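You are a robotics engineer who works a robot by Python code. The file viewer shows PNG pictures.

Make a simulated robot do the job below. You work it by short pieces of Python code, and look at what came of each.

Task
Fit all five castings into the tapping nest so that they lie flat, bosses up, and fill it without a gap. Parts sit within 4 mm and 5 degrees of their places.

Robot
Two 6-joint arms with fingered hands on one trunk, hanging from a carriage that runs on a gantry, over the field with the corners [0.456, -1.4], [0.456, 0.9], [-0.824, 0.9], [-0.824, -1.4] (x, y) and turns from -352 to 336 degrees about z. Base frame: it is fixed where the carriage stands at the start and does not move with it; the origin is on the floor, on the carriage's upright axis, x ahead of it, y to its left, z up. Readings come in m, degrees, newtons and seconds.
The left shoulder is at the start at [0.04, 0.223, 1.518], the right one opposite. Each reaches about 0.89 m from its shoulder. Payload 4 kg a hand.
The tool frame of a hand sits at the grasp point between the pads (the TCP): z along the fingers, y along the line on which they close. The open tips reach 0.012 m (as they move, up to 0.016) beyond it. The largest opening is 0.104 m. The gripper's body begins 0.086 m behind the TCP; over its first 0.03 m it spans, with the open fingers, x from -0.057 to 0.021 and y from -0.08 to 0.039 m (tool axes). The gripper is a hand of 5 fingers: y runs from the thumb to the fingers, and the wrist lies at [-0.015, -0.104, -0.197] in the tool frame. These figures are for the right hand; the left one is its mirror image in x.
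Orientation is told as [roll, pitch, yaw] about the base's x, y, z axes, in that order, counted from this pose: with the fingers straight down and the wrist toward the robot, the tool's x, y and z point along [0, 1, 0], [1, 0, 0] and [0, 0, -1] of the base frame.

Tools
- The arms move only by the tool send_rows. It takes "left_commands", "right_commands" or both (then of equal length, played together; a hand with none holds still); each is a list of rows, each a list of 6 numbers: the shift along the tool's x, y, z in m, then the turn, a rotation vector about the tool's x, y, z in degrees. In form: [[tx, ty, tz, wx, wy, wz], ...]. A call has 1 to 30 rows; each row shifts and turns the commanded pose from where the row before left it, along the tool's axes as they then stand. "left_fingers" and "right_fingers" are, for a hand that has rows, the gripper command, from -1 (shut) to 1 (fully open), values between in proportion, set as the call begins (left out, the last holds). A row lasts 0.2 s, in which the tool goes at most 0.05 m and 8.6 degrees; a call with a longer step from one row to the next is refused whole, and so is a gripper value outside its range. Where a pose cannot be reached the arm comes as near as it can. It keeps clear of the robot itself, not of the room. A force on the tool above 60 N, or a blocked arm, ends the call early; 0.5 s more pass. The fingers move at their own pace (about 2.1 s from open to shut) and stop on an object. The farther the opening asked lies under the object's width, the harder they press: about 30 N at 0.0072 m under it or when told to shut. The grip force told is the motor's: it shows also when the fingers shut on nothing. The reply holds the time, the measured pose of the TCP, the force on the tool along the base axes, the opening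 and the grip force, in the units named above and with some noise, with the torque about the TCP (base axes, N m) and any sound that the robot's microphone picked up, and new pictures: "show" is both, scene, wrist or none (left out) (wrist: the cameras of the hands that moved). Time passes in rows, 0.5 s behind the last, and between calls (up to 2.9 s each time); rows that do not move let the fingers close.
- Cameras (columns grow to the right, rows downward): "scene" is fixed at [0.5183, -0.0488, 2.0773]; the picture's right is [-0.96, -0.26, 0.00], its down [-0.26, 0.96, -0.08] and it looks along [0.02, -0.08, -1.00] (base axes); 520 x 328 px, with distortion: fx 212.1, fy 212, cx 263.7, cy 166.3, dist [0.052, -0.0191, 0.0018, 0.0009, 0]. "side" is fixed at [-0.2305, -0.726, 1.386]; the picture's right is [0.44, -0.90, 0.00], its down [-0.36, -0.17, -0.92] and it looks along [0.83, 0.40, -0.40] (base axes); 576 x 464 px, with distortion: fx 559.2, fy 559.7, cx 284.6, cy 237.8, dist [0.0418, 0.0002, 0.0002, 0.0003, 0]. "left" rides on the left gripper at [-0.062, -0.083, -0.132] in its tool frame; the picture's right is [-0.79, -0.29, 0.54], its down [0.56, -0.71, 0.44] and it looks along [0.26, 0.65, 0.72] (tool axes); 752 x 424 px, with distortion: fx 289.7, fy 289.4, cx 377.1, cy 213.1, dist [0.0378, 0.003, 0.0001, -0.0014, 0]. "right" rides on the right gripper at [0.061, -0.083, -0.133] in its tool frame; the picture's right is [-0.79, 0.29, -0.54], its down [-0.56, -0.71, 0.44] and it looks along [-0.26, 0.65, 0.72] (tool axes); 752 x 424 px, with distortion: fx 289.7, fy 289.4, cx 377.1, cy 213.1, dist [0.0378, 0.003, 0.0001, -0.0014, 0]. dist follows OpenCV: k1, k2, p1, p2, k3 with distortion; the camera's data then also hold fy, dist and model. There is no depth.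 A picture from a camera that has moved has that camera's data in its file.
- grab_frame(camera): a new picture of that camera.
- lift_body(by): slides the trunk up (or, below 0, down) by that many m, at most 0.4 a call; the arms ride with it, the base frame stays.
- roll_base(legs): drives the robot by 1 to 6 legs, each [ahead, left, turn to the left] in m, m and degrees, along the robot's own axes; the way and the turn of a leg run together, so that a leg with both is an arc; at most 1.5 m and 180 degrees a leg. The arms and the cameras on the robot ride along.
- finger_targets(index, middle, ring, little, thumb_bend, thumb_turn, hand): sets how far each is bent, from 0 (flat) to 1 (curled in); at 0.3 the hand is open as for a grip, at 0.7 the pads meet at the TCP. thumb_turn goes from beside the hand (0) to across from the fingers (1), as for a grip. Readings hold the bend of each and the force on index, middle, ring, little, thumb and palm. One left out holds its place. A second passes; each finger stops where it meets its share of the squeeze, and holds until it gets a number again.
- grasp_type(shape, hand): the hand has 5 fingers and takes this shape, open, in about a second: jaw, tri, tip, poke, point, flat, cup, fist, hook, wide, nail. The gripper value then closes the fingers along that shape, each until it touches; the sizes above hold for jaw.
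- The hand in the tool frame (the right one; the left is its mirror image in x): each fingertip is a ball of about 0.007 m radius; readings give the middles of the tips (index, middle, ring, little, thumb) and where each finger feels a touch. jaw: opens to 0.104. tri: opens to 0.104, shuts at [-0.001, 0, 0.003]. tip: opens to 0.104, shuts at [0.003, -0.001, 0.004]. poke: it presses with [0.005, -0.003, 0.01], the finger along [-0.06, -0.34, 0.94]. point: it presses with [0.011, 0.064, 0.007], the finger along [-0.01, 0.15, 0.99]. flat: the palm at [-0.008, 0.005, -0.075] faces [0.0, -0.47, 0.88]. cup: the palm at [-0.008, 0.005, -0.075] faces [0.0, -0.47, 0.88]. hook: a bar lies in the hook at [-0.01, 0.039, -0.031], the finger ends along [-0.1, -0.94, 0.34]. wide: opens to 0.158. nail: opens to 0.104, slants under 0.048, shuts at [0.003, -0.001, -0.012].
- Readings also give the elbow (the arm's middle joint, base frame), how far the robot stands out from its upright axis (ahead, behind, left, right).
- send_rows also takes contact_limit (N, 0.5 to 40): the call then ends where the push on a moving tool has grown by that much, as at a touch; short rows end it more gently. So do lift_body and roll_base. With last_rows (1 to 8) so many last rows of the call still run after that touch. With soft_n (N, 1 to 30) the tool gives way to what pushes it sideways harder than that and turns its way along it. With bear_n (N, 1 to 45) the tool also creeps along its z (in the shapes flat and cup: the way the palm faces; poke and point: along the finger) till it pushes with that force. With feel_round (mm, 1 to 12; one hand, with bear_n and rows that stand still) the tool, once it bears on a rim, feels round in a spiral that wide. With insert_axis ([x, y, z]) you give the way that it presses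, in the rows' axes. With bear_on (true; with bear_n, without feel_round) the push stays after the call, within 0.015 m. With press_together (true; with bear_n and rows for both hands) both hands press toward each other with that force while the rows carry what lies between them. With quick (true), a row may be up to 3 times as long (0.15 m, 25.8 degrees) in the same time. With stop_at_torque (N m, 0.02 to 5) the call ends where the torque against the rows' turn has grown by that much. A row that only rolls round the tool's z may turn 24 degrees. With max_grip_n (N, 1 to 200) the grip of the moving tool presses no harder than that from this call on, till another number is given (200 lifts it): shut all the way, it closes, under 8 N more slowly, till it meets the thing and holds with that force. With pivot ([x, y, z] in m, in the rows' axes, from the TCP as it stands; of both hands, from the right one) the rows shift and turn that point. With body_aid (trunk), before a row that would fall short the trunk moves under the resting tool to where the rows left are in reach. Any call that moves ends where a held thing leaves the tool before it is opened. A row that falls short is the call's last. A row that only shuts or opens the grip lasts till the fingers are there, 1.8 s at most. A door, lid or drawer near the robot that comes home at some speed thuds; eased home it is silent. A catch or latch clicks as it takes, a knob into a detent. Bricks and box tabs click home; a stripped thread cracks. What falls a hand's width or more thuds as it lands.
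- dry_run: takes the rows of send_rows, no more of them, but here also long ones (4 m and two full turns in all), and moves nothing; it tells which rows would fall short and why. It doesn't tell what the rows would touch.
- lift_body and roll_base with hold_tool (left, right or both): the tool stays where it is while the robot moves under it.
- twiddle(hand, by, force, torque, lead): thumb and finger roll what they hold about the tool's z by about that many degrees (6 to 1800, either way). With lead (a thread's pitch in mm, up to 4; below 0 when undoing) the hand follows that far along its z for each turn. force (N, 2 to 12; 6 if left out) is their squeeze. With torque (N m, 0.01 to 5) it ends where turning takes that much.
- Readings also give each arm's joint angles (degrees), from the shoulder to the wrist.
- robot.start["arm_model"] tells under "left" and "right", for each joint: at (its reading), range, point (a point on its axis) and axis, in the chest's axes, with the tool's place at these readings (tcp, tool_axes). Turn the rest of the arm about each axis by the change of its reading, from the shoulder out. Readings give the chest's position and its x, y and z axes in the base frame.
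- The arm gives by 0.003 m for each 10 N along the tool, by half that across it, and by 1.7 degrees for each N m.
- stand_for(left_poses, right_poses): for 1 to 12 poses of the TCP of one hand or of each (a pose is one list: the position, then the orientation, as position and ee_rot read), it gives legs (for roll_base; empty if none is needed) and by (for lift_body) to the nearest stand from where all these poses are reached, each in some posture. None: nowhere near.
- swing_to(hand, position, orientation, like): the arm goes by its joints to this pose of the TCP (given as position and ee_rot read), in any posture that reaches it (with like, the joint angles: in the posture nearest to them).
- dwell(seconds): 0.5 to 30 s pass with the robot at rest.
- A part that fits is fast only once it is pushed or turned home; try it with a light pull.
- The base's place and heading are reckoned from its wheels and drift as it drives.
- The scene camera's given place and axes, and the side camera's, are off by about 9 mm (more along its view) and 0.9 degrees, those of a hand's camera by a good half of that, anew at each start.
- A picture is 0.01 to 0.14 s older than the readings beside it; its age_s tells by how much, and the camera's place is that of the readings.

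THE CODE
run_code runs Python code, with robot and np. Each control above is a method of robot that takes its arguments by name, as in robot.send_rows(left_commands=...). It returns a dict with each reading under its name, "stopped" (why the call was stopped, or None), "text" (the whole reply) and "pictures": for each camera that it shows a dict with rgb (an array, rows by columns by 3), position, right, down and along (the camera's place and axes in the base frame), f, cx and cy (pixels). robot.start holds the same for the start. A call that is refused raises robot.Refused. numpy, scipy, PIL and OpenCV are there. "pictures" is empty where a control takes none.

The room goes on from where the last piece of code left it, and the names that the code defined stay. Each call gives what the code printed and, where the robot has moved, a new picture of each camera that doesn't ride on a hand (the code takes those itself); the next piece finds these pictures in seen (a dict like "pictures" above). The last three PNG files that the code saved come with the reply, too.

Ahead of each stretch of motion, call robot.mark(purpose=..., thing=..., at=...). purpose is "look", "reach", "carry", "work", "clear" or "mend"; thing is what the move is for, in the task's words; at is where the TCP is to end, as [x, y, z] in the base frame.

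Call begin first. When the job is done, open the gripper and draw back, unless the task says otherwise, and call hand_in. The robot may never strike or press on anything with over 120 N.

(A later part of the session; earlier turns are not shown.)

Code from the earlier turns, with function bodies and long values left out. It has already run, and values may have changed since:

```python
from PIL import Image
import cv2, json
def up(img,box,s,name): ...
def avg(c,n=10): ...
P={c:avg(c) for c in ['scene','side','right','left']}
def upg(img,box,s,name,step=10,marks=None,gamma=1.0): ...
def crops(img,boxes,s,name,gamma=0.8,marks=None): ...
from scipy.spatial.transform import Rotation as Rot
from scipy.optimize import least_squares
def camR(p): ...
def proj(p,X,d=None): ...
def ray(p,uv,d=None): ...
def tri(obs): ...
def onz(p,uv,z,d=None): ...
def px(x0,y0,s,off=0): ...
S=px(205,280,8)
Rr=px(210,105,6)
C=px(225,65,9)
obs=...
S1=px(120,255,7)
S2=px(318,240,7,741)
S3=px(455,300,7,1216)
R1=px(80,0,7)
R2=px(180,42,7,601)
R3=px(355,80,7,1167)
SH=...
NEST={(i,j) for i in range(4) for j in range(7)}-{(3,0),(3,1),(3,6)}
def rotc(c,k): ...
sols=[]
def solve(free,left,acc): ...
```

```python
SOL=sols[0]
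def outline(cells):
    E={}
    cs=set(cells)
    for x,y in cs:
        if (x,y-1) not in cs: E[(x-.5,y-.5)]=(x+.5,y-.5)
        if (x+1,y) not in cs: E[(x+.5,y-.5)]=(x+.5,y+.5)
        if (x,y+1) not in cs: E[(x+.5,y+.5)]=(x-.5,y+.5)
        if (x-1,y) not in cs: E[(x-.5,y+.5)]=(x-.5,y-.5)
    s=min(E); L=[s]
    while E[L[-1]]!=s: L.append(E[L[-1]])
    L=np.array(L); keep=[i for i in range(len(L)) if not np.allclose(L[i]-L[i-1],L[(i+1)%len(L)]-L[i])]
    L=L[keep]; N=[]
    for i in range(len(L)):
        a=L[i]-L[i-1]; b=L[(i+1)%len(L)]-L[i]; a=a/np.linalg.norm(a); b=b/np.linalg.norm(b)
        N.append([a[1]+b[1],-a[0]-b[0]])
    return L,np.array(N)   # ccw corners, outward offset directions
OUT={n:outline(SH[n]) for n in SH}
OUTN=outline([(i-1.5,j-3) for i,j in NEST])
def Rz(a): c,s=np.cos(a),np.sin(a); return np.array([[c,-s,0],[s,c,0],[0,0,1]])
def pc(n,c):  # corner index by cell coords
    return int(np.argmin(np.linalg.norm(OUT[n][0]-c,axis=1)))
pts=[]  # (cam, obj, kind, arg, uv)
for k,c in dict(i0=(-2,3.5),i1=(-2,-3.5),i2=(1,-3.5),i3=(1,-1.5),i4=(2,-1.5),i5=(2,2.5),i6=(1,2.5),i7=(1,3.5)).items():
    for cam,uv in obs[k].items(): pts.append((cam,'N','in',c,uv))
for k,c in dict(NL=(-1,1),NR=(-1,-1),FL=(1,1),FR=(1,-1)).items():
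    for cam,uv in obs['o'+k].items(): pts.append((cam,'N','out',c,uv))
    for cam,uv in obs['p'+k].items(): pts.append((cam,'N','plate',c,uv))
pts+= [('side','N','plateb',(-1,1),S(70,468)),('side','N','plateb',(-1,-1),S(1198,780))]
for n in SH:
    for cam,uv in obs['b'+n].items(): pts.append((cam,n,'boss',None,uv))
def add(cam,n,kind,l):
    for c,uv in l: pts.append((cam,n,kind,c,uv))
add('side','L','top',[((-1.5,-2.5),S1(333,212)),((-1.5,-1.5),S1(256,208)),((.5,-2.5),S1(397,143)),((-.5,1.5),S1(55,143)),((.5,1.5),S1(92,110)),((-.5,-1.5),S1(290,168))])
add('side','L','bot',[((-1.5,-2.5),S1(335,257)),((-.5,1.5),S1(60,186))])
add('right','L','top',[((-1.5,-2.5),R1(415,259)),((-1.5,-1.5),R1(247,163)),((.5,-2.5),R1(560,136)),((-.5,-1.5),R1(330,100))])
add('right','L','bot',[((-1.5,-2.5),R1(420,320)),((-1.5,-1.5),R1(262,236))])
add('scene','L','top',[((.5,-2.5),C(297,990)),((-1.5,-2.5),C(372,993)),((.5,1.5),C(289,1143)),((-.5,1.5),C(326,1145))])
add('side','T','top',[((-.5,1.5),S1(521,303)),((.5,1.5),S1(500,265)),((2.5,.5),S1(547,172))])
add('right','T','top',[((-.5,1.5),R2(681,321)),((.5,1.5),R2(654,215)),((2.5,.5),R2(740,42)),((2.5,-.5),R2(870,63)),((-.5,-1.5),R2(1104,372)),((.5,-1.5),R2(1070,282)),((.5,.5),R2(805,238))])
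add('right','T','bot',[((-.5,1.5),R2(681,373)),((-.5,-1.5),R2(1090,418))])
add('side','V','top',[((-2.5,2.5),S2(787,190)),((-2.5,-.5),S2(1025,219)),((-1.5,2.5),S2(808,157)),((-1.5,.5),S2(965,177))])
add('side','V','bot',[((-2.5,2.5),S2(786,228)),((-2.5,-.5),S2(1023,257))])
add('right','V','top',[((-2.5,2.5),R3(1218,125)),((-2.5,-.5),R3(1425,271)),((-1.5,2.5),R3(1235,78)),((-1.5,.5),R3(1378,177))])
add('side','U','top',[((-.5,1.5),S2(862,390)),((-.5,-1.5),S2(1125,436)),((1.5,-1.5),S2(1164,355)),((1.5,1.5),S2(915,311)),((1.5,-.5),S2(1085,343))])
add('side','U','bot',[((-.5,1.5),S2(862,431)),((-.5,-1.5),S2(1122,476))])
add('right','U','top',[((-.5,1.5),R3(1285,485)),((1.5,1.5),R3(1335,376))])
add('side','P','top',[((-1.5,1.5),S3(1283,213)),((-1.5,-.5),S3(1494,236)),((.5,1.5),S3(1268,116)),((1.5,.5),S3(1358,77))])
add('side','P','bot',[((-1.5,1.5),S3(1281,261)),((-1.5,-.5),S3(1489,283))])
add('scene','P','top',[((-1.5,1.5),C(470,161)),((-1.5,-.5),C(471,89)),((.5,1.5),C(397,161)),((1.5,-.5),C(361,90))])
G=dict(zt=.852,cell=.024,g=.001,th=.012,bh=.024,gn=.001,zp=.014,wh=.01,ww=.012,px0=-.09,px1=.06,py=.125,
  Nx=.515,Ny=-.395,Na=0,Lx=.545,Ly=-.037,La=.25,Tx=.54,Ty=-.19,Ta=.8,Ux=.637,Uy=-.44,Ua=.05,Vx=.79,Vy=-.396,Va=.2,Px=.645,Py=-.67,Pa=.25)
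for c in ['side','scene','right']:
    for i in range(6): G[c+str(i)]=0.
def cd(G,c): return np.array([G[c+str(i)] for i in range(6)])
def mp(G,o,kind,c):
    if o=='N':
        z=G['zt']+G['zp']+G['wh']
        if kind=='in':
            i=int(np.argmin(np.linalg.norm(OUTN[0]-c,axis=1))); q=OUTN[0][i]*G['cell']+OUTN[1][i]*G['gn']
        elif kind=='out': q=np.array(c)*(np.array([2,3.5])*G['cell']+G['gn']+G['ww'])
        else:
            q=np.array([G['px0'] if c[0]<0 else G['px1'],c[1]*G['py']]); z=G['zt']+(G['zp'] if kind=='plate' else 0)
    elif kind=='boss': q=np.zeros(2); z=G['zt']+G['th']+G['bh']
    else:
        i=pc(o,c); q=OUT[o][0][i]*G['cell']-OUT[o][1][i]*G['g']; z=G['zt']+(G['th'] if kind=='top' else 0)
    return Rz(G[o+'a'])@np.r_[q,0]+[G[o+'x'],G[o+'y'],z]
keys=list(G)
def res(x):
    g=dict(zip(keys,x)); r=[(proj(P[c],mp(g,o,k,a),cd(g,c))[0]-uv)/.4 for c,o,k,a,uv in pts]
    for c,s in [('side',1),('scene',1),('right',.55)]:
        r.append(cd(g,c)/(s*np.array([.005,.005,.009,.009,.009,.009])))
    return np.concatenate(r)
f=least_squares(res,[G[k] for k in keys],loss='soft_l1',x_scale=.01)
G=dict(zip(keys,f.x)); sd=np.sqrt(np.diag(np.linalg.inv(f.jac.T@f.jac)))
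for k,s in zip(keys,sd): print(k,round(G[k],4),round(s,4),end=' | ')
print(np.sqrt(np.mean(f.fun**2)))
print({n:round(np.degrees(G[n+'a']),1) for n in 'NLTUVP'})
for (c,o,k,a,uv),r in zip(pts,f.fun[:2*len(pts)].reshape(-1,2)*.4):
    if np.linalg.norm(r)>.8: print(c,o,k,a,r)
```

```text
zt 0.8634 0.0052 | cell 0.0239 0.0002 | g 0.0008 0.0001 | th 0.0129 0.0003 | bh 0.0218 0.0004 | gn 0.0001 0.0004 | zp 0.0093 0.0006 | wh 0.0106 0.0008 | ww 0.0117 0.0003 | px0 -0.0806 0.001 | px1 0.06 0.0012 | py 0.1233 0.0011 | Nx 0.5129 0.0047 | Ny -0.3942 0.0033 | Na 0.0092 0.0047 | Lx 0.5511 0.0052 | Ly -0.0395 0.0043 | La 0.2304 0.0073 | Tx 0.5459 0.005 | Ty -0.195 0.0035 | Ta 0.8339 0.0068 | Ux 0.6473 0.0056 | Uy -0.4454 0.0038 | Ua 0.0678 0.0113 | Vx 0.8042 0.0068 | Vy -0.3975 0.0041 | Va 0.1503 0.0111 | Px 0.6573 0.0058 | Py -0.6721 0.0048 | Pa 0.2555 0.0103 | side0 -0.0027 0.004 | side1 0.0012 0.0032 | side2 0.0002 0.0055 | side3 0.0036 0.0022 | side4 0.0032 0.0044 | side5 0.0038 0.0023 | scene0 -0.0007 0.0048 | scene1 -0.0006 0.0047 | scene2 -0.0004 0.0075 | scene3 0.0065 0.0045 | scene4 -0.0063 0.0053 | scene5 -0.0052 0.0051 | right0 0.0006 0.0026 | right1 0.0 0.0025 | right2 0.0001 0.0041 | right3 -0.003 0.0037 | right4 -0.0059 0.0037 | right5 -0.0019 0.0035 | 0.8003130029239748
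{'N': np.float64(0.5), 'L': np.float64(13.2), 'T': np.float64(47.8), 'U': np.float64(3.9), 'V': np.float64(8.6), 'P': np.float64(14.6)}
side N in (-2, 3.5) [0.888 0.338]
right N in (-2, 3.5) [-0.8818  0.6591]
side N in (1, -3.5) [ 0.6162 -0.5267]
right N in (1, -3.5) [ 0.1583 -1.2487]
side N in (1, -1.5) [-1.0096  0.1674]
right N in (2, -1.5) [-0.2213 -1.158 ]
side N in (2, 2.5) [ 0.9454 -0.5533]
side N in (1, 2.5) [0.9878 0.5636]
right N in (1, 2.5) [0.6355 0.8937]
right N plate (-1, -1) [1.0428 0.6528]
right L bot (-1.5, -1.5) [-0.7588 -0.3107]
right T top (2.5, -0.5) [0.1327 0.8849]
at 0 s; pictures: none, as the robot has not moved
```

```python
AM=robot.start['arm_model']
R0=np.array([[0,1,0],[1,0,0],[0,0,-1]],float).T
def eR(rpy): return Rot.from_euler('xyz',rpy,degrees=True).as_matrix()@R0
def Re(R): return Rot.from_matrix(R@R0.T).as_euler('xyz',degrees=True)
JI=[0,1,3,4,5,6]
def fk(q,h='right',links=False):
    m=AM[h]; R=np.eye(3); t=np.zeros(3); pts_=[]; axs=[]
    for i,qi in zip(JI,q):
        p=np.array(m['point'][i]); a=np.array(m['axis'][i]); a=a/np.linalg.norm(a)
        pts_.append(R@p+t); axs.append(R@a)
        Ri=Rot.from_rotvec(a*np.radians(qi-m['at'][i])).as_matrix()
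        t=R@(p-Ri@p)+t; R=R@Ri
    T=R@np.array(m['tcp'])+t; RR=R@np.array(m['tool_axes']).T
    return (T,RR,np.array(pts_),np.array(axs)) if links else (T,RR)
def ik(p,R,q0,h='right'):
    lo,hi=np.array(AM[h]['range'])[JI].T; q=np.array(q0,float)
    for _ in range(60):
        T,RR,ps,ax=fk(q,h,True)
        e=np.r_[p-T,.3*Rot.from_matrix(R@RR.T).as_rotvec()]
        if np.linalg.norm(e)<1e-5: break
        J=np.vstack([np.cross(ax,T-ps).T,.3*ax.T])
        dq=np.degrees(J.T@np.linalg.solve(J@J.T+1e-5*np.eye(6),e)); dq*=min(1,15/np.abs(dq).max())
        q=np.clip(q+dq,lo,hi)
    return q,np.linalg.norm(e),np.min(np.r_[q-lo,hi-q])
qr0=np.array(AM['right']['at'])[JI]
def boss(n): return np.array([G[n+'x'],G[n+'y'],G['zt']+G['th']+.012])
def slot(n):
    k,o,_=SOL[n]; return Rz(G['Na'])@np.array([(o[0]-1.5)*G['cell'],(o[1]-3)*G['cell'],0])+[G['Nx'],G['Ny'],G['zt']+G['zp']+G['th']+.012]
def yawrange(p,chest,h='right'):
    out=[]
    q00,e,m=ik(p-chest,eR([0,0,0]),np.array(AM[h]['at'])[JI],h)
    if e>1e-3: return None
    for sg in(-1,1):
        q=q00;y=0
        while abs(y)<200:
            q2,e,m=ik(p-chest,eR([0,0,y+sg*5]),q,h)
            if e>1e-3 or m<4 or q2[2]<15: break
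            q=q2;y+=sg*5
        out.append(y)
    return out
for ch in [(0,0,1.35),(0.1,-.1,1.4),(.15,-.15,1.4),(.2,-.15,1.4),(.2,-.15,1.45),(.2,-.3,1.45),(.2,0,1.4)]:
    ch=np.array(ch)
    print(ch,{n:(yawrange(boss(n),ch),yawrange(slot(n),ch)) for n in 'LTUVP'})
# room: bench edges, wall
for uv in [(241,34),(326,54),(283,220),(193,196)]: print(onz(P['scene'],uv,G['zt'],cd(G,'scene')))
for uv in [(280,9),(453,241),(228,381),(403,153)]: print(ray(P['left'],uv), onz(P['left'],uv,G['zt']))
upg(P['scene']['rgb'],(130,200,400,328),5,'a.png',step=20)
```

```text
[0.   0.   1.35] {'L': (None, [-155, 115]), 'T': ([-30, 110], [-110, 100]), 'U': ([-85, 35], [-120, 100]), 'V': (None, [-155, 90]), 'P': (None, [-115, 100])}
[ 0.1 -0.1  1.4] {'L': (None, [-120, 105]), 'T': (None, [-120, 105]), 'U': ([-135, 100], [-115, 105]), 'V': ([-35, 15], [-120, 105]), 'P': ([-95, 20], [-20, 100])}
[ 0.15 -0.15  1.4 ] {'L': (None, [-15, 100]), 'T': (None, [-5, 100]), 'U': ([-135, 115], [-55, 105]), 'V': ([-70, 55], [-115, 110]), 'P': ([-135, 60], None)}
[ 0.2  -0.15  1.4 ] {'L': (None, [-10, 100]), 'T': (None, [0, 105]), 'U': ([-125, 105], [-40, 110]), 'V': ([-95, 85], [-115, 115]), 'P': ([-165, 85], None)}
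[ 0.2  -0.15  1.45] {'L': (None, [-20, 110]), 'T': (None, [-10, 110]), 'U': ([-145, 125], [-70, 115]), 'V': ([-80, 65], [-130, 115]), 'P': ([-145, 65], None)}
[ 0.2  -0.3   1.45] {'L': (None, None), 'T': (None, None), 'U': ([0, 0], None), 'V': ([-5, 75], None), 'P': ([-170, 155], None)}
[0.2 0.  1.4] {'L': (None, [-115, 115]), 'T': ([0, 100], [-115, 125]), 'U': ([-135, 110], [-115, 125]), 'V': ([-100, 55], [-115, 120]), 'P': ([-115, 15], [-115, 115])}
[ 0.9001 -0.8826  0.8634]
[ 0.3788 -0.8947  0.8634]
[0.3701 0.1107 0.8634]
[0.895  0.1182 0.8634]
(array([0.51  , 0.364 , 1.1938]), array([ 0.976 ,  0.1036, -0.1917])) [2.192  0.5425 0.8634]
(array([0.51  , 0.364 , 1.1938]), array([ 0.4845,  0.1007, -0.869 ])) [0.6942 0.4023 0.8634]
(array([0.51  , 0.364 , 1.1938]), array([ 0.3121,  0.7728, -0.5526])) [0.6966 0.826  0.8634]
(array([0.51  , 0.364 , 1.1938]), array([ 0.7482,  0.0692, -0.6599])) [0.8846 0.3986 0.8634]
at 0 s; pictures: a.png
```

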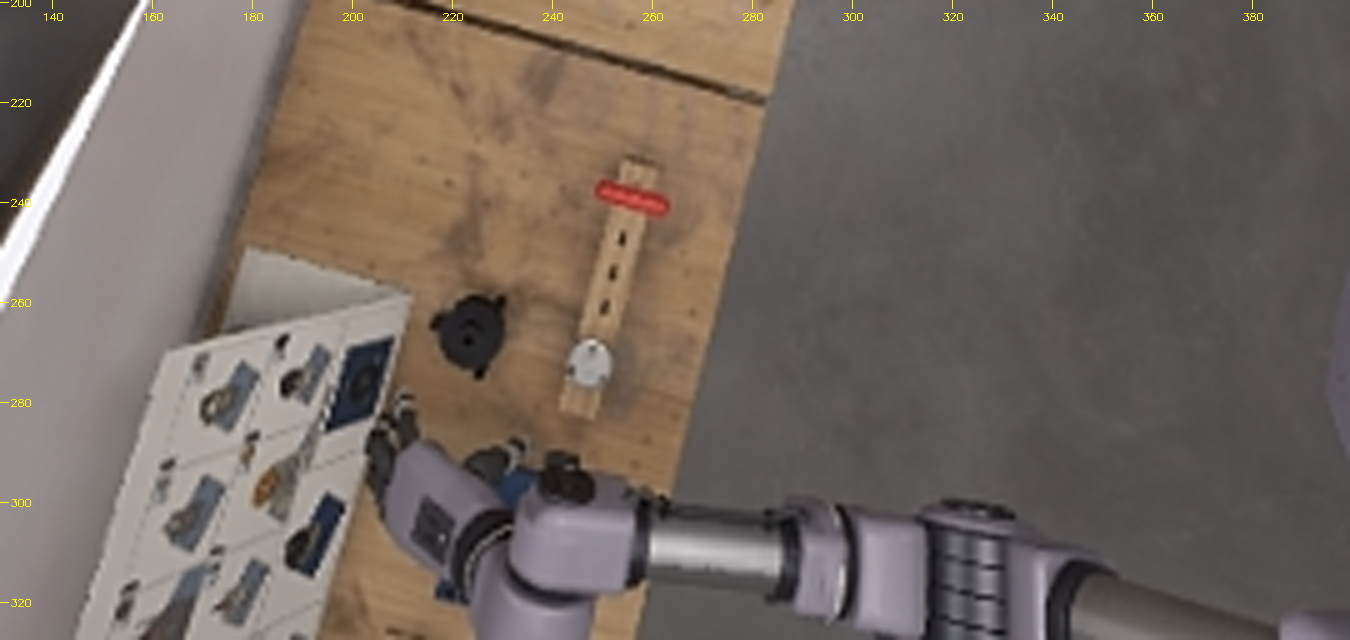

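```python
PSI={'V':-20,'L':45,'T':-30,'U':-10,'P':80}
def dturn(n): 
    d=np.degrees(G['Na']-G[n+'a'])+90*SOL[n][0]; return (d+180)%360-180
print({n:dturn(n) for n in SH})
def poses():
    L=[]
    for n in 'VLTPU':
        for dz in (0,.07):
            L.append((n+'p',boss(n)+[0,0,dz+.005],PSI[n]-dturn(n))); L.append((n+'s',slot(n)+[0,0,dz+.005],PSI[n]))
    return L
def score(st,verbose=False):
    x,y,z,h=st; Rh=Rz(np.radians(h)); worst=1e9
    for nm,p,yw in poses():
        pl=Rh.T@(p-[x,y,z])
        q,e,m=ik(pl,eR([0,0,0]),[0,40,0,0,-60,0]*np.array([1,1,0,1,1,1])+[0,0,80,0,0,0])
        for yy in np.linspace(0,yw-h,4)[1:]: q,e,m=ik(pl,eR([0,0,yy]),q)
        s=min(m,q[2]-12,abs(q[4])) if e<1e-3 else -e*1000
        if verbose: print(nm,round(yw),q.round(0),round(s,1),'elbow',(Rh@fk(q,links=True)[2][2]+[x,y,z]).round(2))
        worst=min(worst,s)
        if worst<0 and not verbose: return worst
    return worst
import itertools,time
t0=time.time();out=[]
for st in itertools.product([.08,.13,.18],[-.25,-.15,-.05],[1.42,1.47,1.5176],[0,15,30,45]):
    out.append((score(st),st))
    if time.time()-t0>100: print('cut');break
out.sort(reverse=True); print(out[:15],time.time()-t0)
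score(out[0][1],True)
pp=[list(p)+[0,0,yw] for nm,p,yw in poses()[0::4]+poses()[1::4]]
print(robot.stand_for(right_poses=[[float(v) for v in p] for p in pp])['text'])
```

```text
{'L': np.float64(-12.671818071398832), 'T': np.float64(-47.25233475865667), 'U': np.float64(-3.3539813271642913), 'V': np.float64(-8.081761867548352), 'P': np.float64(165.8910364847917)}
[(np.float64(-1.9169379679801821), (0.08, -0.05, 1.47, 15)), (np.float64(-2.1937314799263654), (0.08, -0.25, 1.5176, 30)), (np.float64(-3.885929782615805), (0.13, -0.05, 1.47, 0)), (np.float64(-5.061489295444332), (0.18, -0.05, 1.5176, 15)), (np.float64(-6.250347376003414), (0.13, -0.05, 1.5176, 45)), (np.float64(-7.1334376010681435), (0.18, -0.25, 1.47, 0)), (np.float64(-8.11862650682625), (0.08, -0.05, 1.5176, 30)), (np.float64(-10.0), (0.13, -0.25, 1.47, 0)), (np.float64(-12.015642227495626), (0.13, -0.25, 1.42, 0)), (np.float64(-12.87436036824298), (0.08, -0.15, 1.42, 0)), (np.float64(-14.899420970786506), (0.13, -0.25, 1.5176, 30)), (np.float64(-16.417819459541082), (0.18, -0.15, 1.47, 30)), (np.float64(-21.301489574240023), (0.18, -0.25, 1.5176, 45)), (np.float64(-21.4694955560028), (0.08, -0.05, 1.42, 0)), (np.float64(-21.511073097634352), (0.08, -0.25, 1.42, 30))] 32.93577742576599
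Vp -12 [ 46.  18.  10.   6. -22.  13.] -1.9 elbow [ 0.45 -0.29  1.27]
Vs -20 [-28.  36.  97.  -1. -43.  60.] 37.9 elbow [ 0.13 -0.48  1.21]
Vp -12 [ 31.  22.  51.   8. -48.  18.] 39.2 elbow [ 0.39 -0.33  1.21]
Vs -20 [-37.  50. 110.   3. -49.  73.] 28.7 elbow [ 0.14 -0.54  1.28]
Lp 58 [  2. -13.  91.  13. -66. -48.] 9.7 elbow [ 0.19 -0.17  1.14]
Ls 45 [-18.  40.  97.  59. -46. -36.] 45.7 elbow [ 0.18 -0.48  1.21]
Lp 58 [  2. -16. 103.  10. -78. -46.] 6.7 elbow [ 0.19 -0.15  1.14]
Ls 45 [-25.  53. 110.  60. -43. -21.] 34.3 elbow [ 0.19 -0.53  1.27]
Tp 17 [-12.  -1. 101.   1. -52.  -3.] 22.0 elbow [ 0.14 -0.26  1.13]
Ts -30 [-28.  15. 106. -20. -56.  63.] 37.8 elbow [ 0.07 -0.37  1.16]
Tp 17 [-12.  -1. 114.   1. -65.  -3.] 21.7 elbow [ 0.14 -0.26  1.13]
Ts -30 [-31.  20. 120. -15. -68.  62.] 23.8 elbow [ 0.07 -0.41  1.18]
Pp -86 [ 36.  44.  23. 164.  63. 172.] -486.0 elbow [ 0.4  -0.44  1.29]
Ps 80 [-15.  38.  99.  71. -66. -69.] 44.9 elbow [ 0.19 -0.47  1.2 ]
Pp -86 [  22.   52.   44.  164.   69. -104.] -176.7 elbow [ 0.35 -0.49  1.28]
Ps 80 [-20.  50. 112.  77. -62. -58.] 32.4 elbow [ 0.2  -0.52  1.25]
Up -7 [ -3.  30.  78.  17. -42.  23.] 41.7 elbow [ 0.24 -0.42  1.17]
Us -10 [-31.  31. 103.  -1. -41.  49.] 34.7 elbow [ 0.1  -0.46  1.2 ]
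Up -7 [ -8.  38.  92.  20. -51.  30.] 50.9 elbow [ 0.23 -0.46  1.2 ]
Us -10 [-39.  45. 116.   1. -48.  62.] 26.8 elbow [ 0.11 -0.52  1.26]
legs: [[0.225, 0.0, 0.0]]
by: -0.1
at 0 s; pictures: scene, side
```

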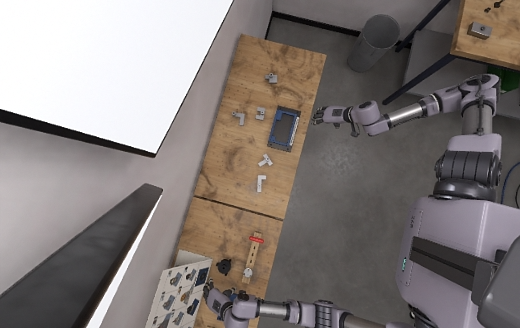

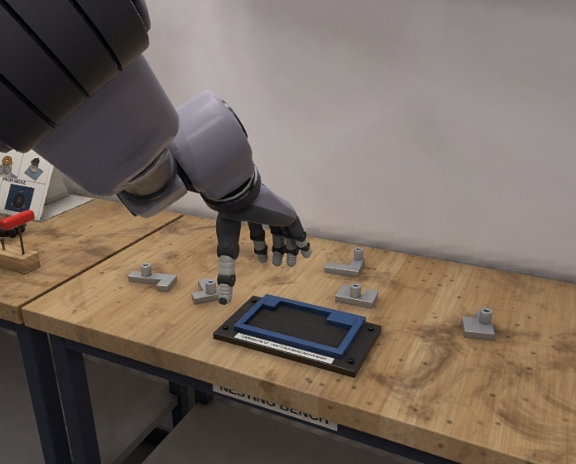

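```python
def fk(q,h='right',links=False):
    m=AM[h]; R=np.eye(3); t=np.zeros(3); pts_=np.zeros((6,3)); axs=np.zeros((6,3))
    for k,(i,qi) in enumerate(zip(JI,q)):
        p,a,K,K2=_pre[h][k]
        pts_[k]=R@p+t; axs[k]=R@a
        th=np.radians(qi-m['at'][i]); Ri=np.eye(3)+np.sin(th)*K+(1-np.cos(th))*K2
        t=R@(p-Ri@p)+t; R=R@Ri
    T=R@np.array(m['tcp'])+t; RR=R@np.array(m['tool_axes']).T
    return (T,RR,pts_,axs) if links else (T,RR)
_pre={}
for h in AM:
    _pre[h]=[]
    for i in JI:
        a=np.array(AM[h]['axis'][i]); a=a/np.linalg.norm(a); K=np.array([[0,-a[2],a[1]],[a[2],0,-a[0]],[-a[1],a[0],0]])
        _pre[h].append((np.array(AM[h]['point'][i]),a,K,K@K))
def ik(p,R,q0,h='right',it=25):
    lo,hi=np.array(AM[h]['range'])[JI].T; q=np.array(q0,float)
    for _ in range(it):
        T,RR,ps,ax=fk(q,h,True)
        e=np.r_[p-T,.3*cv2.Rodrigues(R@RR.T)[0].ravel()]
        if np.linalg.norm(e)<2e-4: break
        J=np.vstack([np.cross(ax,T-ps).T,.3*ax.T])
        dq=np.degrees(J.T@np.linalg.solve(J@J.T+1e-5*np.eye(6),e)); dq*=min(1,15/np.abs(dq).max())
        q=np.clip(q+dq,lo,hi)
    return q,np.linalg.norm(e),np.min(np.r_[q-lo,hi-q])
def score(st,verbose=False):
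    x,y,z,h=st; Rh=Rz(np.radians(h)); worst=1e9; c=np.array([x,y,z])
    pc_=np.array([.62,-.42,.96]); qc,e,m=ik(Rh.T@(pc_-c),eR([0,0,-h]),[-10,35,85,0,-50,30])
    if e>1e-3: return -99
    for nm,p,yw in poses():
        q=qc
        for s_ in np.linspace(0,1,5)[1:]: q,e,m=ik(Rh.T@(pc_+(p-pc_)*s_-c),eR([0,0,yw*s_-h]),q)
        s=min(m,q[2]-15,abs(q[4])) if e<1e-3 else -e*1000
        if verbose: print(nm,round(yw),q.round(0),round(s,1),'elbow',(Rh@fk(q,links=True)[2][2]+c).round(2))
        worst=min(worst,s)
        if worst<0 and not verbose: return worst
    return worst
PSI['P']=90
t0=time.time();out=[]
for st in itertools.product([.12,.16,.2],[-.2,-.1,0],[1.38,1.43,1.48],[0,15,30]):
    out.append((round(float(score(st)),1),st))
    if time.time()-t0>100: print('cut');break
out.sort(reverse=True); print(out[:20],time.time()-t0)
score(out[0][1],True)
```

```text
[(-1.7, (0.16, 0, 1.48, 0)), (-2.2, (0.2, -0.2, 1.38, 15)), (-13.1, (0.12, 0, 1.43, 0)), (-17.3, (0.12, -0.1, 1.48, 0)), (-20.5, (0.16, 0, 1.38, 0)), (-23.0, (0.12, -0.2, 1.43, 30)), (-24.1, (0.12, -0.2, 1.48, 0)), (-26.1, (0.12, 0, 1.48, 15)), (-26.4, (0.12, -0.2, 1.38, 30)), (-26.7, (0.12, 0, 1.48, 0)), (-26.8, (0.2, 0, 1.48, 0)), (-31.9, (0.12, -0.1, 1.43, 15)), (-34.4, (0.16, -0.1, 1.48, 15)), (-36.5, (0.16, -0.2, 1.38, 30)), (-38.0, (0.12, -0.2, 1.48, 30)), (-39.0, (0.16, -0.2, 1.48, 30)), (-41.5, (0.2, -0.2, 1.38, 30)), (-43.6, (0.16, 0, 1.43, 0)), (-47.7, (0.12, -0.1, 1.48, 15)), (-50.7, (0.12, 0, 1.38, 0))] 5.037369728088379
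Vp -12 [ 40.  10.  25.   5. -29.   5.] 10.3 elbow [ 0.44 -0.28  1.24]
Vs -20 [-21.  28.  96.   7. -42.  34.] 41.8 elbow [ 0.12 -0.39  1.19]
Vp -12 [ 31.  11.  54.   5. -49.   7.] 34.1 elbow [ 0.4  -0.29  1.21]
Vs -20 [-26.  38. 109.  10. -50.  43.] 34.6 elbow [ 0.11 -0.44  1.22]
Lp 58 [ -5. -23.  94.  10. -71. -65.] -1.7 elbow [ 0.2  -0.09  1.16]
Ls 45 [-10.  31.  95.  58. -59. -51.] 48.7 elbow [ 0.18 -0.4   1.18]
Lp 58 [ -5. -23. 106.   4. -83. -65.] -60.6 elbow [ 0.2  -0.09  1.16]
Ls 45 [-14.  39. 108.  60. -61. -39.] 35.8 elbow [ 0.17 -0.44  1.21]
Tp 17 [-14.  -8. 103.   6. -54. -24.] 14.8 elbow [ 0.14 -0.17  1.14]
Ts -30 [-27.  10. 106. -16. -49.  45.] 33.4 elbow [ 0.07 -0.29  1.16]
Tp 17 [-15. -11. 116.   4. -67. -24.] 12.4 elbow [ 0.14 -0.16  1.15]
Ts -30 [-29.  14. 120. -12. -61.  43.] 24.1 elbow [ 0.06 -0.31  1.17]
Pp -76 [ 36.  26.  17. -14. -39.  71.] -27.5 elbow [ 0.41 -0.37  1.25]
Ps 90 [ -5.  26.  94.  63. -88. -89.] 26.8 elbow [ 0.21 -0.37  1.17]
Pp -76 [ 28.  30.  42.  -8. -56.  68.] 26.5 elbow [ 0.37 -0.4   1.23]
Ps 90 [ -7.  34. 108.  70. -90. -78.] 24.9 elbow [ 0.19 -0.41  1.19]
Up -7 [  3.  22.  78.  20. -44.   3.] 44.5 elbow [ 0.25 -0.35  1.16]
Us -10 [-26.  26. 103.   9. -41.  23.] 40.4 elbow [ 0.09 -0.37  1.19]
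Up -7 [  0.  27.  92.  21. -55.   9.] 49.5 elbow [ 0.23 -0.38  1.17]
Us -10 [-31.  35. 116.  10. -49.  33.] 28.2 elbow [ 0.08 -0.42  1.22]
at 0 s; pictures: none, as the robot has not moved
```

```python
def score2(v,verbose=False):
    x,y,z,h=v[0]/100,v[1]/100,v[2]/100,v[3]; PSI['L']=v[4]; PSI['P']=v[5]
    Rh=Rz(np.radians(h)); S_=[]; c=np.array([x,y,z])
    pc_=np.array([.62,-.42,.96]); qc,e,m=ik(Rh.T@(pc_-c),eR([0,0,-h]),[-10,35,85,0,-50,30])
    if e>1e-3: return 200
    for nm,p,yw in poses():
        if nm[0]=='U' and not verbose: continue
        q=qc
        for s_ in np.linspace(0,1,4)[1:]: q,e,m=ik(Rh.T@(pc_+(p-pc_)*s_-c),eR([0,0,yw*s_-h]),q,it=12)
        s=min(m,q[2]-15,abs(q[4])) if e<1e-3 else -e*1000
        if verbose: print(nm,round(yw),q.round(0),round(s,1),'elbow',(Rh@fk(q,links=True)[2][2]+c).round(2))
        S_.append(s)
    return -min(S_)
from scipy.optimize import minimize
t0=time.time()
for v0 in [[16,0,143,0,45,90],[16,-10,143,15,60,100],[14,5,140,-15,60,95]]:
    v0=np.array(v0,float)
    r=minimize(score2,v0,method='Nelder-Mead',options=dict(maxfev=220,initial_simplex=np.vstack([v0,v0+np.diag([3,5,4,10,20,10])])))
    print(r.x,r.fun,time.time()-t0)
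    score2(r.x,True)
```

```text
[  4.9831 -26.07   153.3162  44.994  110.8666 116.9844] -20.730601160226122 21.109992504119873
Vp -12 [ 16.  27.  36.  -8. -30.  60.] 20.7 elbow [ 0.43 -0.42  1.25]
Vs -20 [-38.  21.  93. -26. -50.  96.] 28.3 elbow [ 0.2  -0.6   1.26]
Vp -12 [  6.  32.  62.   1. -48.  59.] 47.3 elbow [ 0.41 -0.48  1.25]
Vs -20 [-45.  29. 110. -20. -60.  97.] 20.7 elbow [ 0.22 -0.64  1.3 ]
Lp 124 [ 29.   3.  45.  42. -71. -93.] 26.1 elbow [ 0.38 -0.27  1.25]
Ls 111 [-18.  40.  84.  82. -61. -88.] 48.3 elbow [ 0.36 -0.58  1.27]
Lp 124 [ 22.   4.  68.  40. -84. -82.] 26.6 elbow [ 0.36 -0.29  1.23]
Ls 111 [-27.  53. 100.  89. -54. -77.] 38.6 elbow [ 0.38 -0.63  1.34]
Tp 17 [-11.  -1.  83. -27. -41.  43.] 21.5 elbow [ 0.2  -0.41  1.19]
Ts -30 [-29.   2.  95. -39. -62.  94.] 25.1 elbow [ 0.14 -0.5   1.22]
Tp 17 [-13.  -2.  99. -22. -54.  35.] 20.7 elbow [ 0.19 -0.42  1.19]
Ts -30 [-33.   2. 111. -36. -72.  86.] 25.2 elbow [ 0.13 -0.51  1.23]
Pp -49 [-27.  41.  61.   3. -42. 109.] 38.6 elbow [ 0.33 -0.62  1.29]
Ps 117 [-18.  33.  93.  71. -65. -84.] 47.5 elbow [ 0.32 -0.57  1.25]
Pp -49 [-45.  55.  81.  11. -48. 121.] 20.8 elbow [ 0.35 -0.67  1.37]
Ps 117 [-26.  43. 108.  75. -62. -72.] 36.4 elbow [ 0.35 -0.61  1.29]
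Up -7 [-22.  29.  78. -12. -38.  75.] 37.9 elbow [ 0.29 -0.57  1.24]
Us -10 [-37.  15.  96. -31. -46.  85.] 28.9 elbow [ 0.17 -0.58  1.25]
Up -7 [-30.  38.  95.  -5. -48.  79.] 35.5 elbow [ 0.3  -0.62  1.28]
Us -10 [-43.  19. 112. -25. -56.  82.] 22.9 elbow [ 0.18 -0.61  1.28]
[  6.1049 -10.0815 147.505   24.1201  88.6386  89.7817] -18.734391305356695 42.15187621116638
Vp -12 [ 30.  23.  34.   5. -33.  27.] 18.8 elbow [ 0.41 -0.34  1.22]
Vs -20 [-35.  36.  99.  -8. -44.  76.] 30.7 elbow [ 0.15 -0.53  1.23]
Vp -12 [ 22.  27.  58.   8. -50.  29.] 43.2 elbow [ 0.38 -0.37  1.2 ]
Vs -20 [-47.  54. 112.  -5. -51.  92.] 18.7 elbow [ 0.18 -0.59  1.31]
Lp 101 [ 14.  -3.  78.  33. -83. -78.] 19.9 elbow [ 0.28 -0.22  1.15]
Ls 89 [-12.  45.  88.  83. -65. -79.] 50.0 elbow [ 0.27 -0.52  1.23]
Lp 101 [ 13.  -4.  91.  32. -94. -71.] 19.2 elbow [ 0.28 -0.22  1.15]
Ls 89 [-20.  59. 101.  91. -58. -70.] 43.5 elbow [ 0.28 -0.57  1.3 ]
Tp 17 [-13.   0. 100.  -5. -50.   9.] 23.2 elbow [ 0.14 -0.31  1.13]
Ts -30 [-31.  14. 106. -24. -59.  73.] 34.7 elbow [ 0.09 -0.42  1.17]
Tp 17 [-13.   0. 113.  -4. -63.   8.] 23.2 elbow [ 0.14 -0.31  1.13]
Ts -30 [-34.  18. 121. -20. -71.  71.] 23.1 elbow [ 0.09 -0.45  1.19]
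Pp -76 [ 12.  39.  36.   2. -52.  89.] 21.2 elbow [ 0.36 -0.45  1.22]
Ps 90 [-19.  41. 100.  75. -63. -71.] 43.8 elbow [ 0.23 -0.52  1.22]
Pp -76 [ -1.  48.  61.  12. -67.  93.] 46.0 elbow [ 0.32 -0.51  1.24]
Ps 90 [-26.  55. 113.  81. -55. -60.] 31.2 elbow [ 0.25 -0.57  1.29]
Up -7 [-12.  34.  82.  11. -40.  40.] 39.7 elbow [ 0.24 -0.47  1.19]
Us -10 [-37.  31. 104. -10. -42.  65.] 29.1 elbow [ 0.12 -0.51  1.22]
Up -7 [-18.  43.  96.  15. -48.  49.] 47.8 elbow [ 0.24 -0.52  1.23]
Us -10 [-46.  45. 117.  -8. -50.  77.] 20.0 elbow [ 0.15 -0.57  1.28]
[  9.8436 -10.2539 152.4339  25.7076  90.1425 120.9802] -18.545295980688227 70.56943106651306
Vp -12 [ 23.  23.  34.   2. -27.  33.] 18.7 elbow [ 0.43 -0.34  1.24]
Vs -20 [-37.  30.  91. -18. -36.  82.] 28.8 elbow [ 0.16 -0.51  1.27]
Vp -12 [ 13.  27.  61.   6. -45.  35.] 44.6 elbow [ 0.39 -0.38  1.23]
Vs -20 [-47.  41. 106. -14. -45.  90.] 18.6 elbow [ 0.18 -0.56  1.33]
Lp 103 [  9.  -4.  75.  33. -77. -82.] 19.4 elbow [ 0.3  -0.23  1.19]
Ls 90 [-16.  41.  84.  82. -61. -86.] 49.7 elbow [ 0.29 -0.51  1.27]
Lp 103 [  7.  -4.  90.  31. -88. -75.] 18.5 elbow [ 0.28 -0.23  1.19]
Ls 90 [-26.  54.  99.  89. -54. -75.] 40.3 elbow [ 0.3  -0.56  1.33]
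Tp 17 [-18.  -1.  94.  -9. -39.  13.] 21.7 elbow [ 0.16 -0.31  1.19]
Ts -30 [-35.  10.  98. -32. -49.  82.] 31.1 elbow [ 0.11 -0.41  1.23]
Tp 17 [-20.  -2. 109.  -8. -52.  10.] 21.2 elbow [ 0.15 -0.32  1.19]
Ts -30 [-40.  13. 114. -27. -60.  76.] 26.4 elbow [ 0.09 -0.44  1.25]
Pp -45 [ -5.  41.  41.  10. -26.  70.] 26.2 elbow [ 0.34 -0.48  1.26]
Ps 121 [ -13.   32.   89.   69.  -83. -103.] 32.3 elbow [ 0.28 -0.47  1.23]
Pp -45 [-22.  51.  66.  16. -37.  82.] 37.3 elbow [ 0.3  -0.55  1.31]
Ps 121 [-19.  43. 104.  78. -81. -92.] 34.2 elbow [ 0.28 -0.52  1.28]
Up -7 [-16.  30.  76.   4. -31.  46.] 31.0 elbow [ 0.26 -0.47  1.23]
Us -10 [-39.  24.  95. -21. -33.  71.] 27.0 elbow [ 0.14 -0.49  1.26]
Up -7 [-24.  39.  93.   7. -40.  54.] 40.3 elbow [ 0.25 -0.52  1.27]
Us -10 [-48.  34. 111. -17. -42.  76.] 18.5 elbow [ 0.14 -0.54  1.31]
at 0 s; pictures: none, as the robot has not moved
```

```python
print('knob',tri([(P['scene'],(247.3,272)),(P['left'],(560,428))]))
print('T handle',tri([(P['scene'],(256,239)),(P['side'],(15,221))]))
print('cover',tri([(P['scene'],(223,267)),(P['left'],(462,296))]))
for st in [(5,-24,151.76,40,100,105),(7,-20,151.76,35,95,100),(9,-15,151.76,30,90,100),(7,-22,151.76,38,95,100)]:
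    print(st,score2(st))
score2((7,-22,151.76,38,95,100),True)
upg(P['side']['rgb'],(0,130,120,300),5,'a.png',step=20)
upg(P['left']['rgb'],(150,300,752,424),2,'b.png',step=50,gamma=.6)
upg(P['scene']['rgb'],(190,255,290,328),10,'c.png',gamma=.7)
```

```text
knob [0.4934 0.3923 0.9726]
T handle [0.4844 0.23   0.9638]
cover [0.6073 0.4154 0.9301]
(5, -24, 151.76, 40, 100, 105) -18.32182849379157
(7, -20, 151.76, 35, 95, 100) -16.612360732869334
(9, -15, 151.76, 30, 90, 100) -17.515984110356406
(7, -22, 151.76, 38, 95, 100) -16.552808315799933
Vp -12 [ 15.  25.  45.  -6. -35.  53.] 29.6 elbow [ 0.41 -0.42  1.22]
Vs -20 [-38.  22.  97. -25. -48.  89.] 27.6 elbow [ 0.18 -0.58  1.25]
Vp -12 [  7.  30.  67.   1. -51.  52.] 50.5 elbow [ 0.4  -0.46  1.22]
Vs -20 [-46.  31. 113. -19. -58.  91.] 20.1 elbow [ 0.2  -0.63  1.29]
Lp 108 [ 17.  -2.  65.  35. -71. -77.] 21.1 elbow [ 0.33 -0.28  1.2 ]
Ls 95 [-22.  41.  92.  78. -53. -74.] 43.9 elbow [ 0.32 -0.59  1.26]
Lp 108 [ 14.  -2.  82.  32. -83. -70.] 20.6 elbow [ 0.32 -0.29  1.19]
Ls 95 [-32.  55. 107.  83. -45. -62.] 34.5 elbow [ 0.35 -0.64  1.33]
Tp 17 [-13.  -5.  89. -23. -42.  31.] 18.2 elbow [ 0.18 -0.38  1.18]
Ts -30 [-32.   1.  99. -39. -59.  87.] 24.3 elbow [ 0.12 -0.47  1.21]
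Tp 17 [-15.  -6. 104. -20. -55.  24.] 16.6 elbow [ 0.17 -0.38  1.18]
Ts -30 [-35.   1. 115. -36. -69.  79.] 24.1 elbow [ 0.11 -0.48  1.22]
Pp -66 [-19.  41.  62.   6. -55. 109.] 46.8 elbow [ 0.33 -0.58  1.26]
Ps 100 [-23.  32. 100.  67. -58. -71.] 42.5 elbow [ 0.28 -0.57  1.24]
Pp -66 [-34.  54.  81.  17. -63. 119.] 31.9 elbow [ 0.34 -0.64  1.33]
Ps 100 [-30.  44. 114.  69. -55. -58.] 29.6 elbow [ 0.31 -0.62  1.29]
Up -7 [-21.  28.  82.  -9. -39.  66.] 38.8 elbow [ 0.27 -0.55  1.22]
Us -10 [-38.  15. 100. -28. -44.  78.] 27.7 elbow [ 0.15 -0.56  1.24]
Up -7 [-29.  37.  99.  -3. -49.  71.] 37.2 elbow [ 0.28 -0.6   1.26]
Us -10 [-44.  21. 116. -23. -55.  76.] 21.8 elbow [ 0.15 -0.59  1.27]
at 0 s; pictures: a.png, b.png, c.png
```

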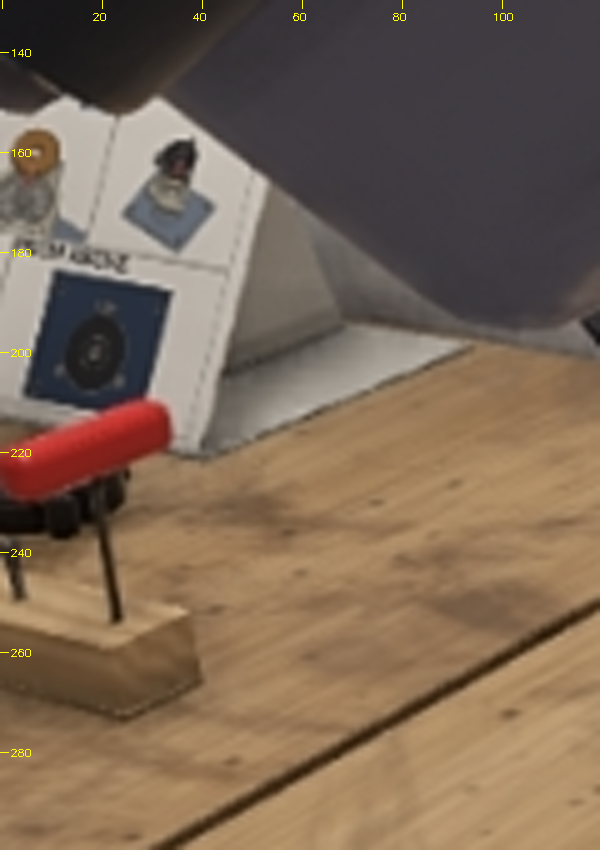

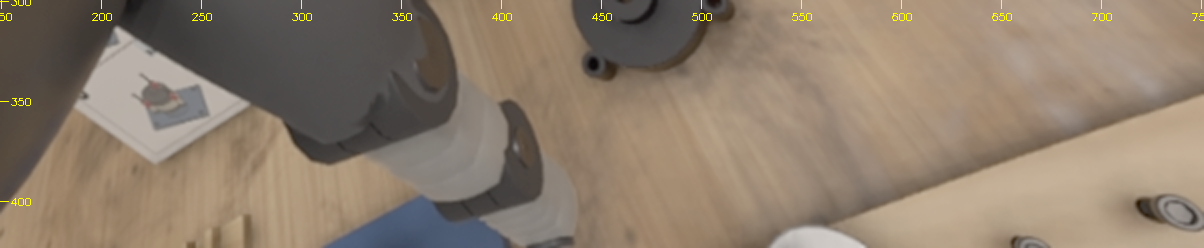

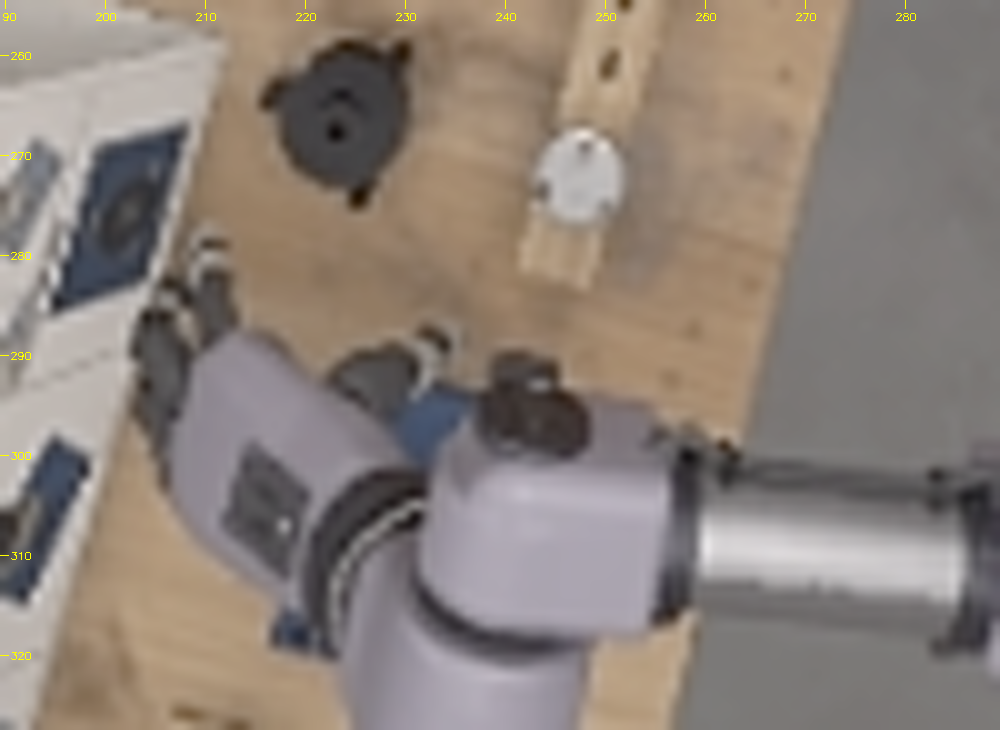

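```python
robot.mark(purpose='reach',thing='L-shaped casting',at=[0.565,-0.352,1.062])
r=robot.roll_base(legs=[[-0.015,-0.232,38]])
print(r['text'])
r=robot.grasp_type(shape='tri',hand='right')
print(r['text'])
V1=avg('right',6); V1['r']=r
upg(V1['rgb'],(0,0,752,424),2,'a.png',step=50,gamma=.8)
```

```text
t: 2.4
left_position: [0.2705, 0.4751, 1.0613]
left_ee_rot: [0.1, 0.1, 37.6]
left_contact_force: [-0.8, 0.0, -0.1]
left_ft_torque: [-0.01, -0.01, -0.02]
left_width: 0.1038
left_gripper_force: 0.2
left_shape: jaw
left_bend: [0.3, 0.3, 0.3, 0.3, 0.3, 0.98]
left_finger forces: [0.0, 0.1, 0.1, 0.1, 0.1, 0.0]
left_fingertips: [[-0.0107, 0.0582, 0.0026], [0.0099, 0.0589, 0.0044], [0.0311, 0.0595, -0.0001], [0.0546, 0.0555, -0.0186], [-0.0001, -0.0594, 0.0017]]
left_joint angles: [21.2, 21.0, 0.0, 79.4, 22.5, -64.4, -4.2]
left_elbow: [-0.004, 0.1627, 1.2296]
right_position: [0.5638, -0.3582, 1.062]
right_ee_rot: [0.0, 0.0, 37.8]
right_contact_force: [-0.4, -0.2, 0.6]
right_ft_torque: [-0.02, 0.0, 0.0]
right_width: 0.1038
right_gripper_force: 0.2
right_shape: jaw
right_bend: [0.3, 0.3, 0.3, 0.3, 0.3, 0.98]
right_finger forces: [0.0, 0.1, 0.0, 0.1, 0.1, 0.1]
right_fingertips: [[0.0102, 0.0577, 0.0022], [-0.01, 0.0589, 0.0036], [-0.0307, 0.0589, 0.0004], [-0.0547, 0.0556, -0.019], [-0.0002, -0.0585, 0.0024]]
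right_joint angles: [-47.9, 60.7, 0.0, 124.1, 7.5, -36.8, 54.6]
right_elbow: [0.328, -0.6769, 1.382]
trunk travel left (down, up): [-0.691, 0.109]
robot x, y, heading: [0.062, -0.2213, 37.4]
stands out: [0.668, 0.139, 0.487, 0.604]
chest position: [0.0589, -0.2217, 1.5181]
chest axes: [[0.7917, 0.6109, -0.0001], [-0.6109, 0.7917, -0.0001], [0.0, 0.0001, 1.0]]
t: 3.3
left_position: [0.2704, 0.475, 1.0615]
left_ee_rot: [-0.1, 0.0, 37.7]
left_contact_force: [0.3, 0.6, 0.2]
left_ft_torque: [0.01, -0.05, 0.0]
left_width: 0.1038
left_gripper_force: 0.0
left_shape: jaw
left_bend: [0.3, 0.3, 0.3, 0.3, 0.3, 0.98]
left_finger forces: [0.0, 0.0, 0.0, 0.0, 0.1, 0.0]
left_fingertips: [[-0.0107, 0.0582, 0.0026], [0.0099, 0.0589, 0.0044], [0.0311, 0.0595, -0.0001], [0.0546, 0.0555, -0.0186], [-0.0001, -0.0594, 0.0017]]
left_joint angles: [21.2, 21.0, 0.0, 79.4, 22.5, -64.4, -4.2]
left_elbow: [-0.0065, 0.1651, 1.2299]
right_position: [0.564, -0.3582, 1.0619]
right_ee_rot: [0.0, 0.0, 37.8]
right_contact_force: [-0.2, -0.8, 0.5]
right_ft_torque: [0.01, 0.02, -0.02]
right_width: 0.1039
right_gripper_force: 0.1
right_shape: tri
right_bend: [0.3, 0.3, 0.93, 0.93, 0.3, 0.98]
right_finger forces: [0.0, 0.0, 0.1, 0.1, 0.1, 0.0]
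right_fingertips: [[0.0102, 0.0577, 0.0022], [-0.01, 0.0589, 0.0036], [-0.0263, -0.0074, -0.0523], [-0.0428, -0.0097, -0.0573], [-0.0002, -0.0585, 0.0024]]
right_joint angles: [-47.9, 60.7, 0.0, 124.1, 7.4, -36.8, 54.6]
right_elbow: [0.328, -0.6769, 1.382]
trunk travel left (down, up): [-0.691, 0.109]
robot x, y, heading: [0.0622, -0.2217, 37.4]
stands out: [0.668, 0.139, 0.487, 0.604]
chest position: [0.0591, -0.222, 1.5181]
chest axes: [[0.7914, 0.6113, 0.0], [-0.6113, 0.7914, 0.0], [0.0, 0.0, 1.0]]
at 3 s; pictures: scene, side, a.png
```

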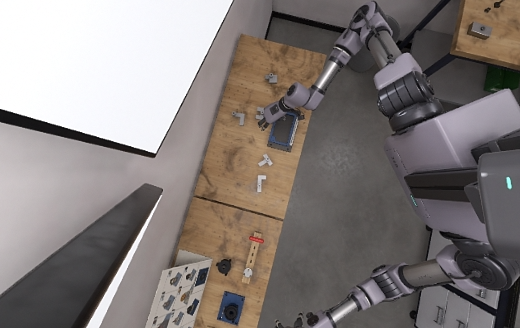

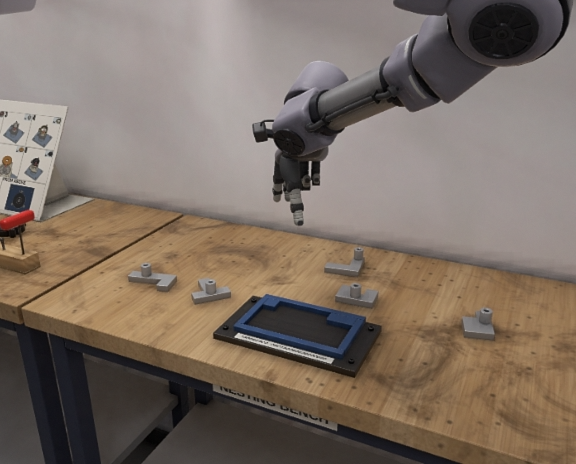

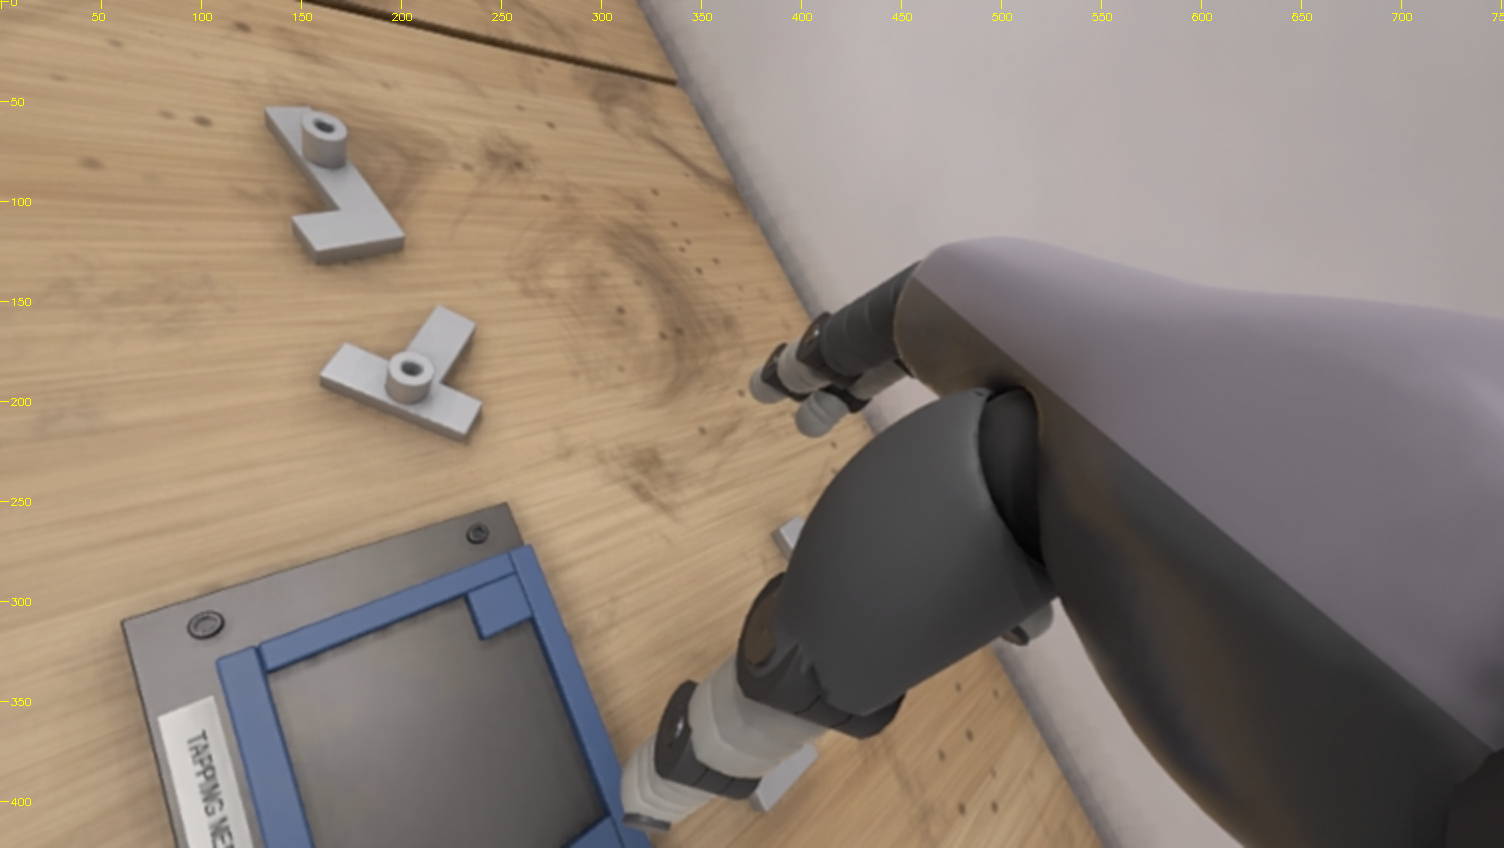

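```python
from scipy.ndimage import map_coordinates, gaussian_filter
from matplotlib.path import Path as MPath
```

```text
Traceback (most recent call last):
  File "code13", line 3, in <module>
    from matplotlib.path import Path as MPath
ModuleNotFoundError: No module named 'matplotlib'
at 3 s; pictures: none, as the robot has not moved
```

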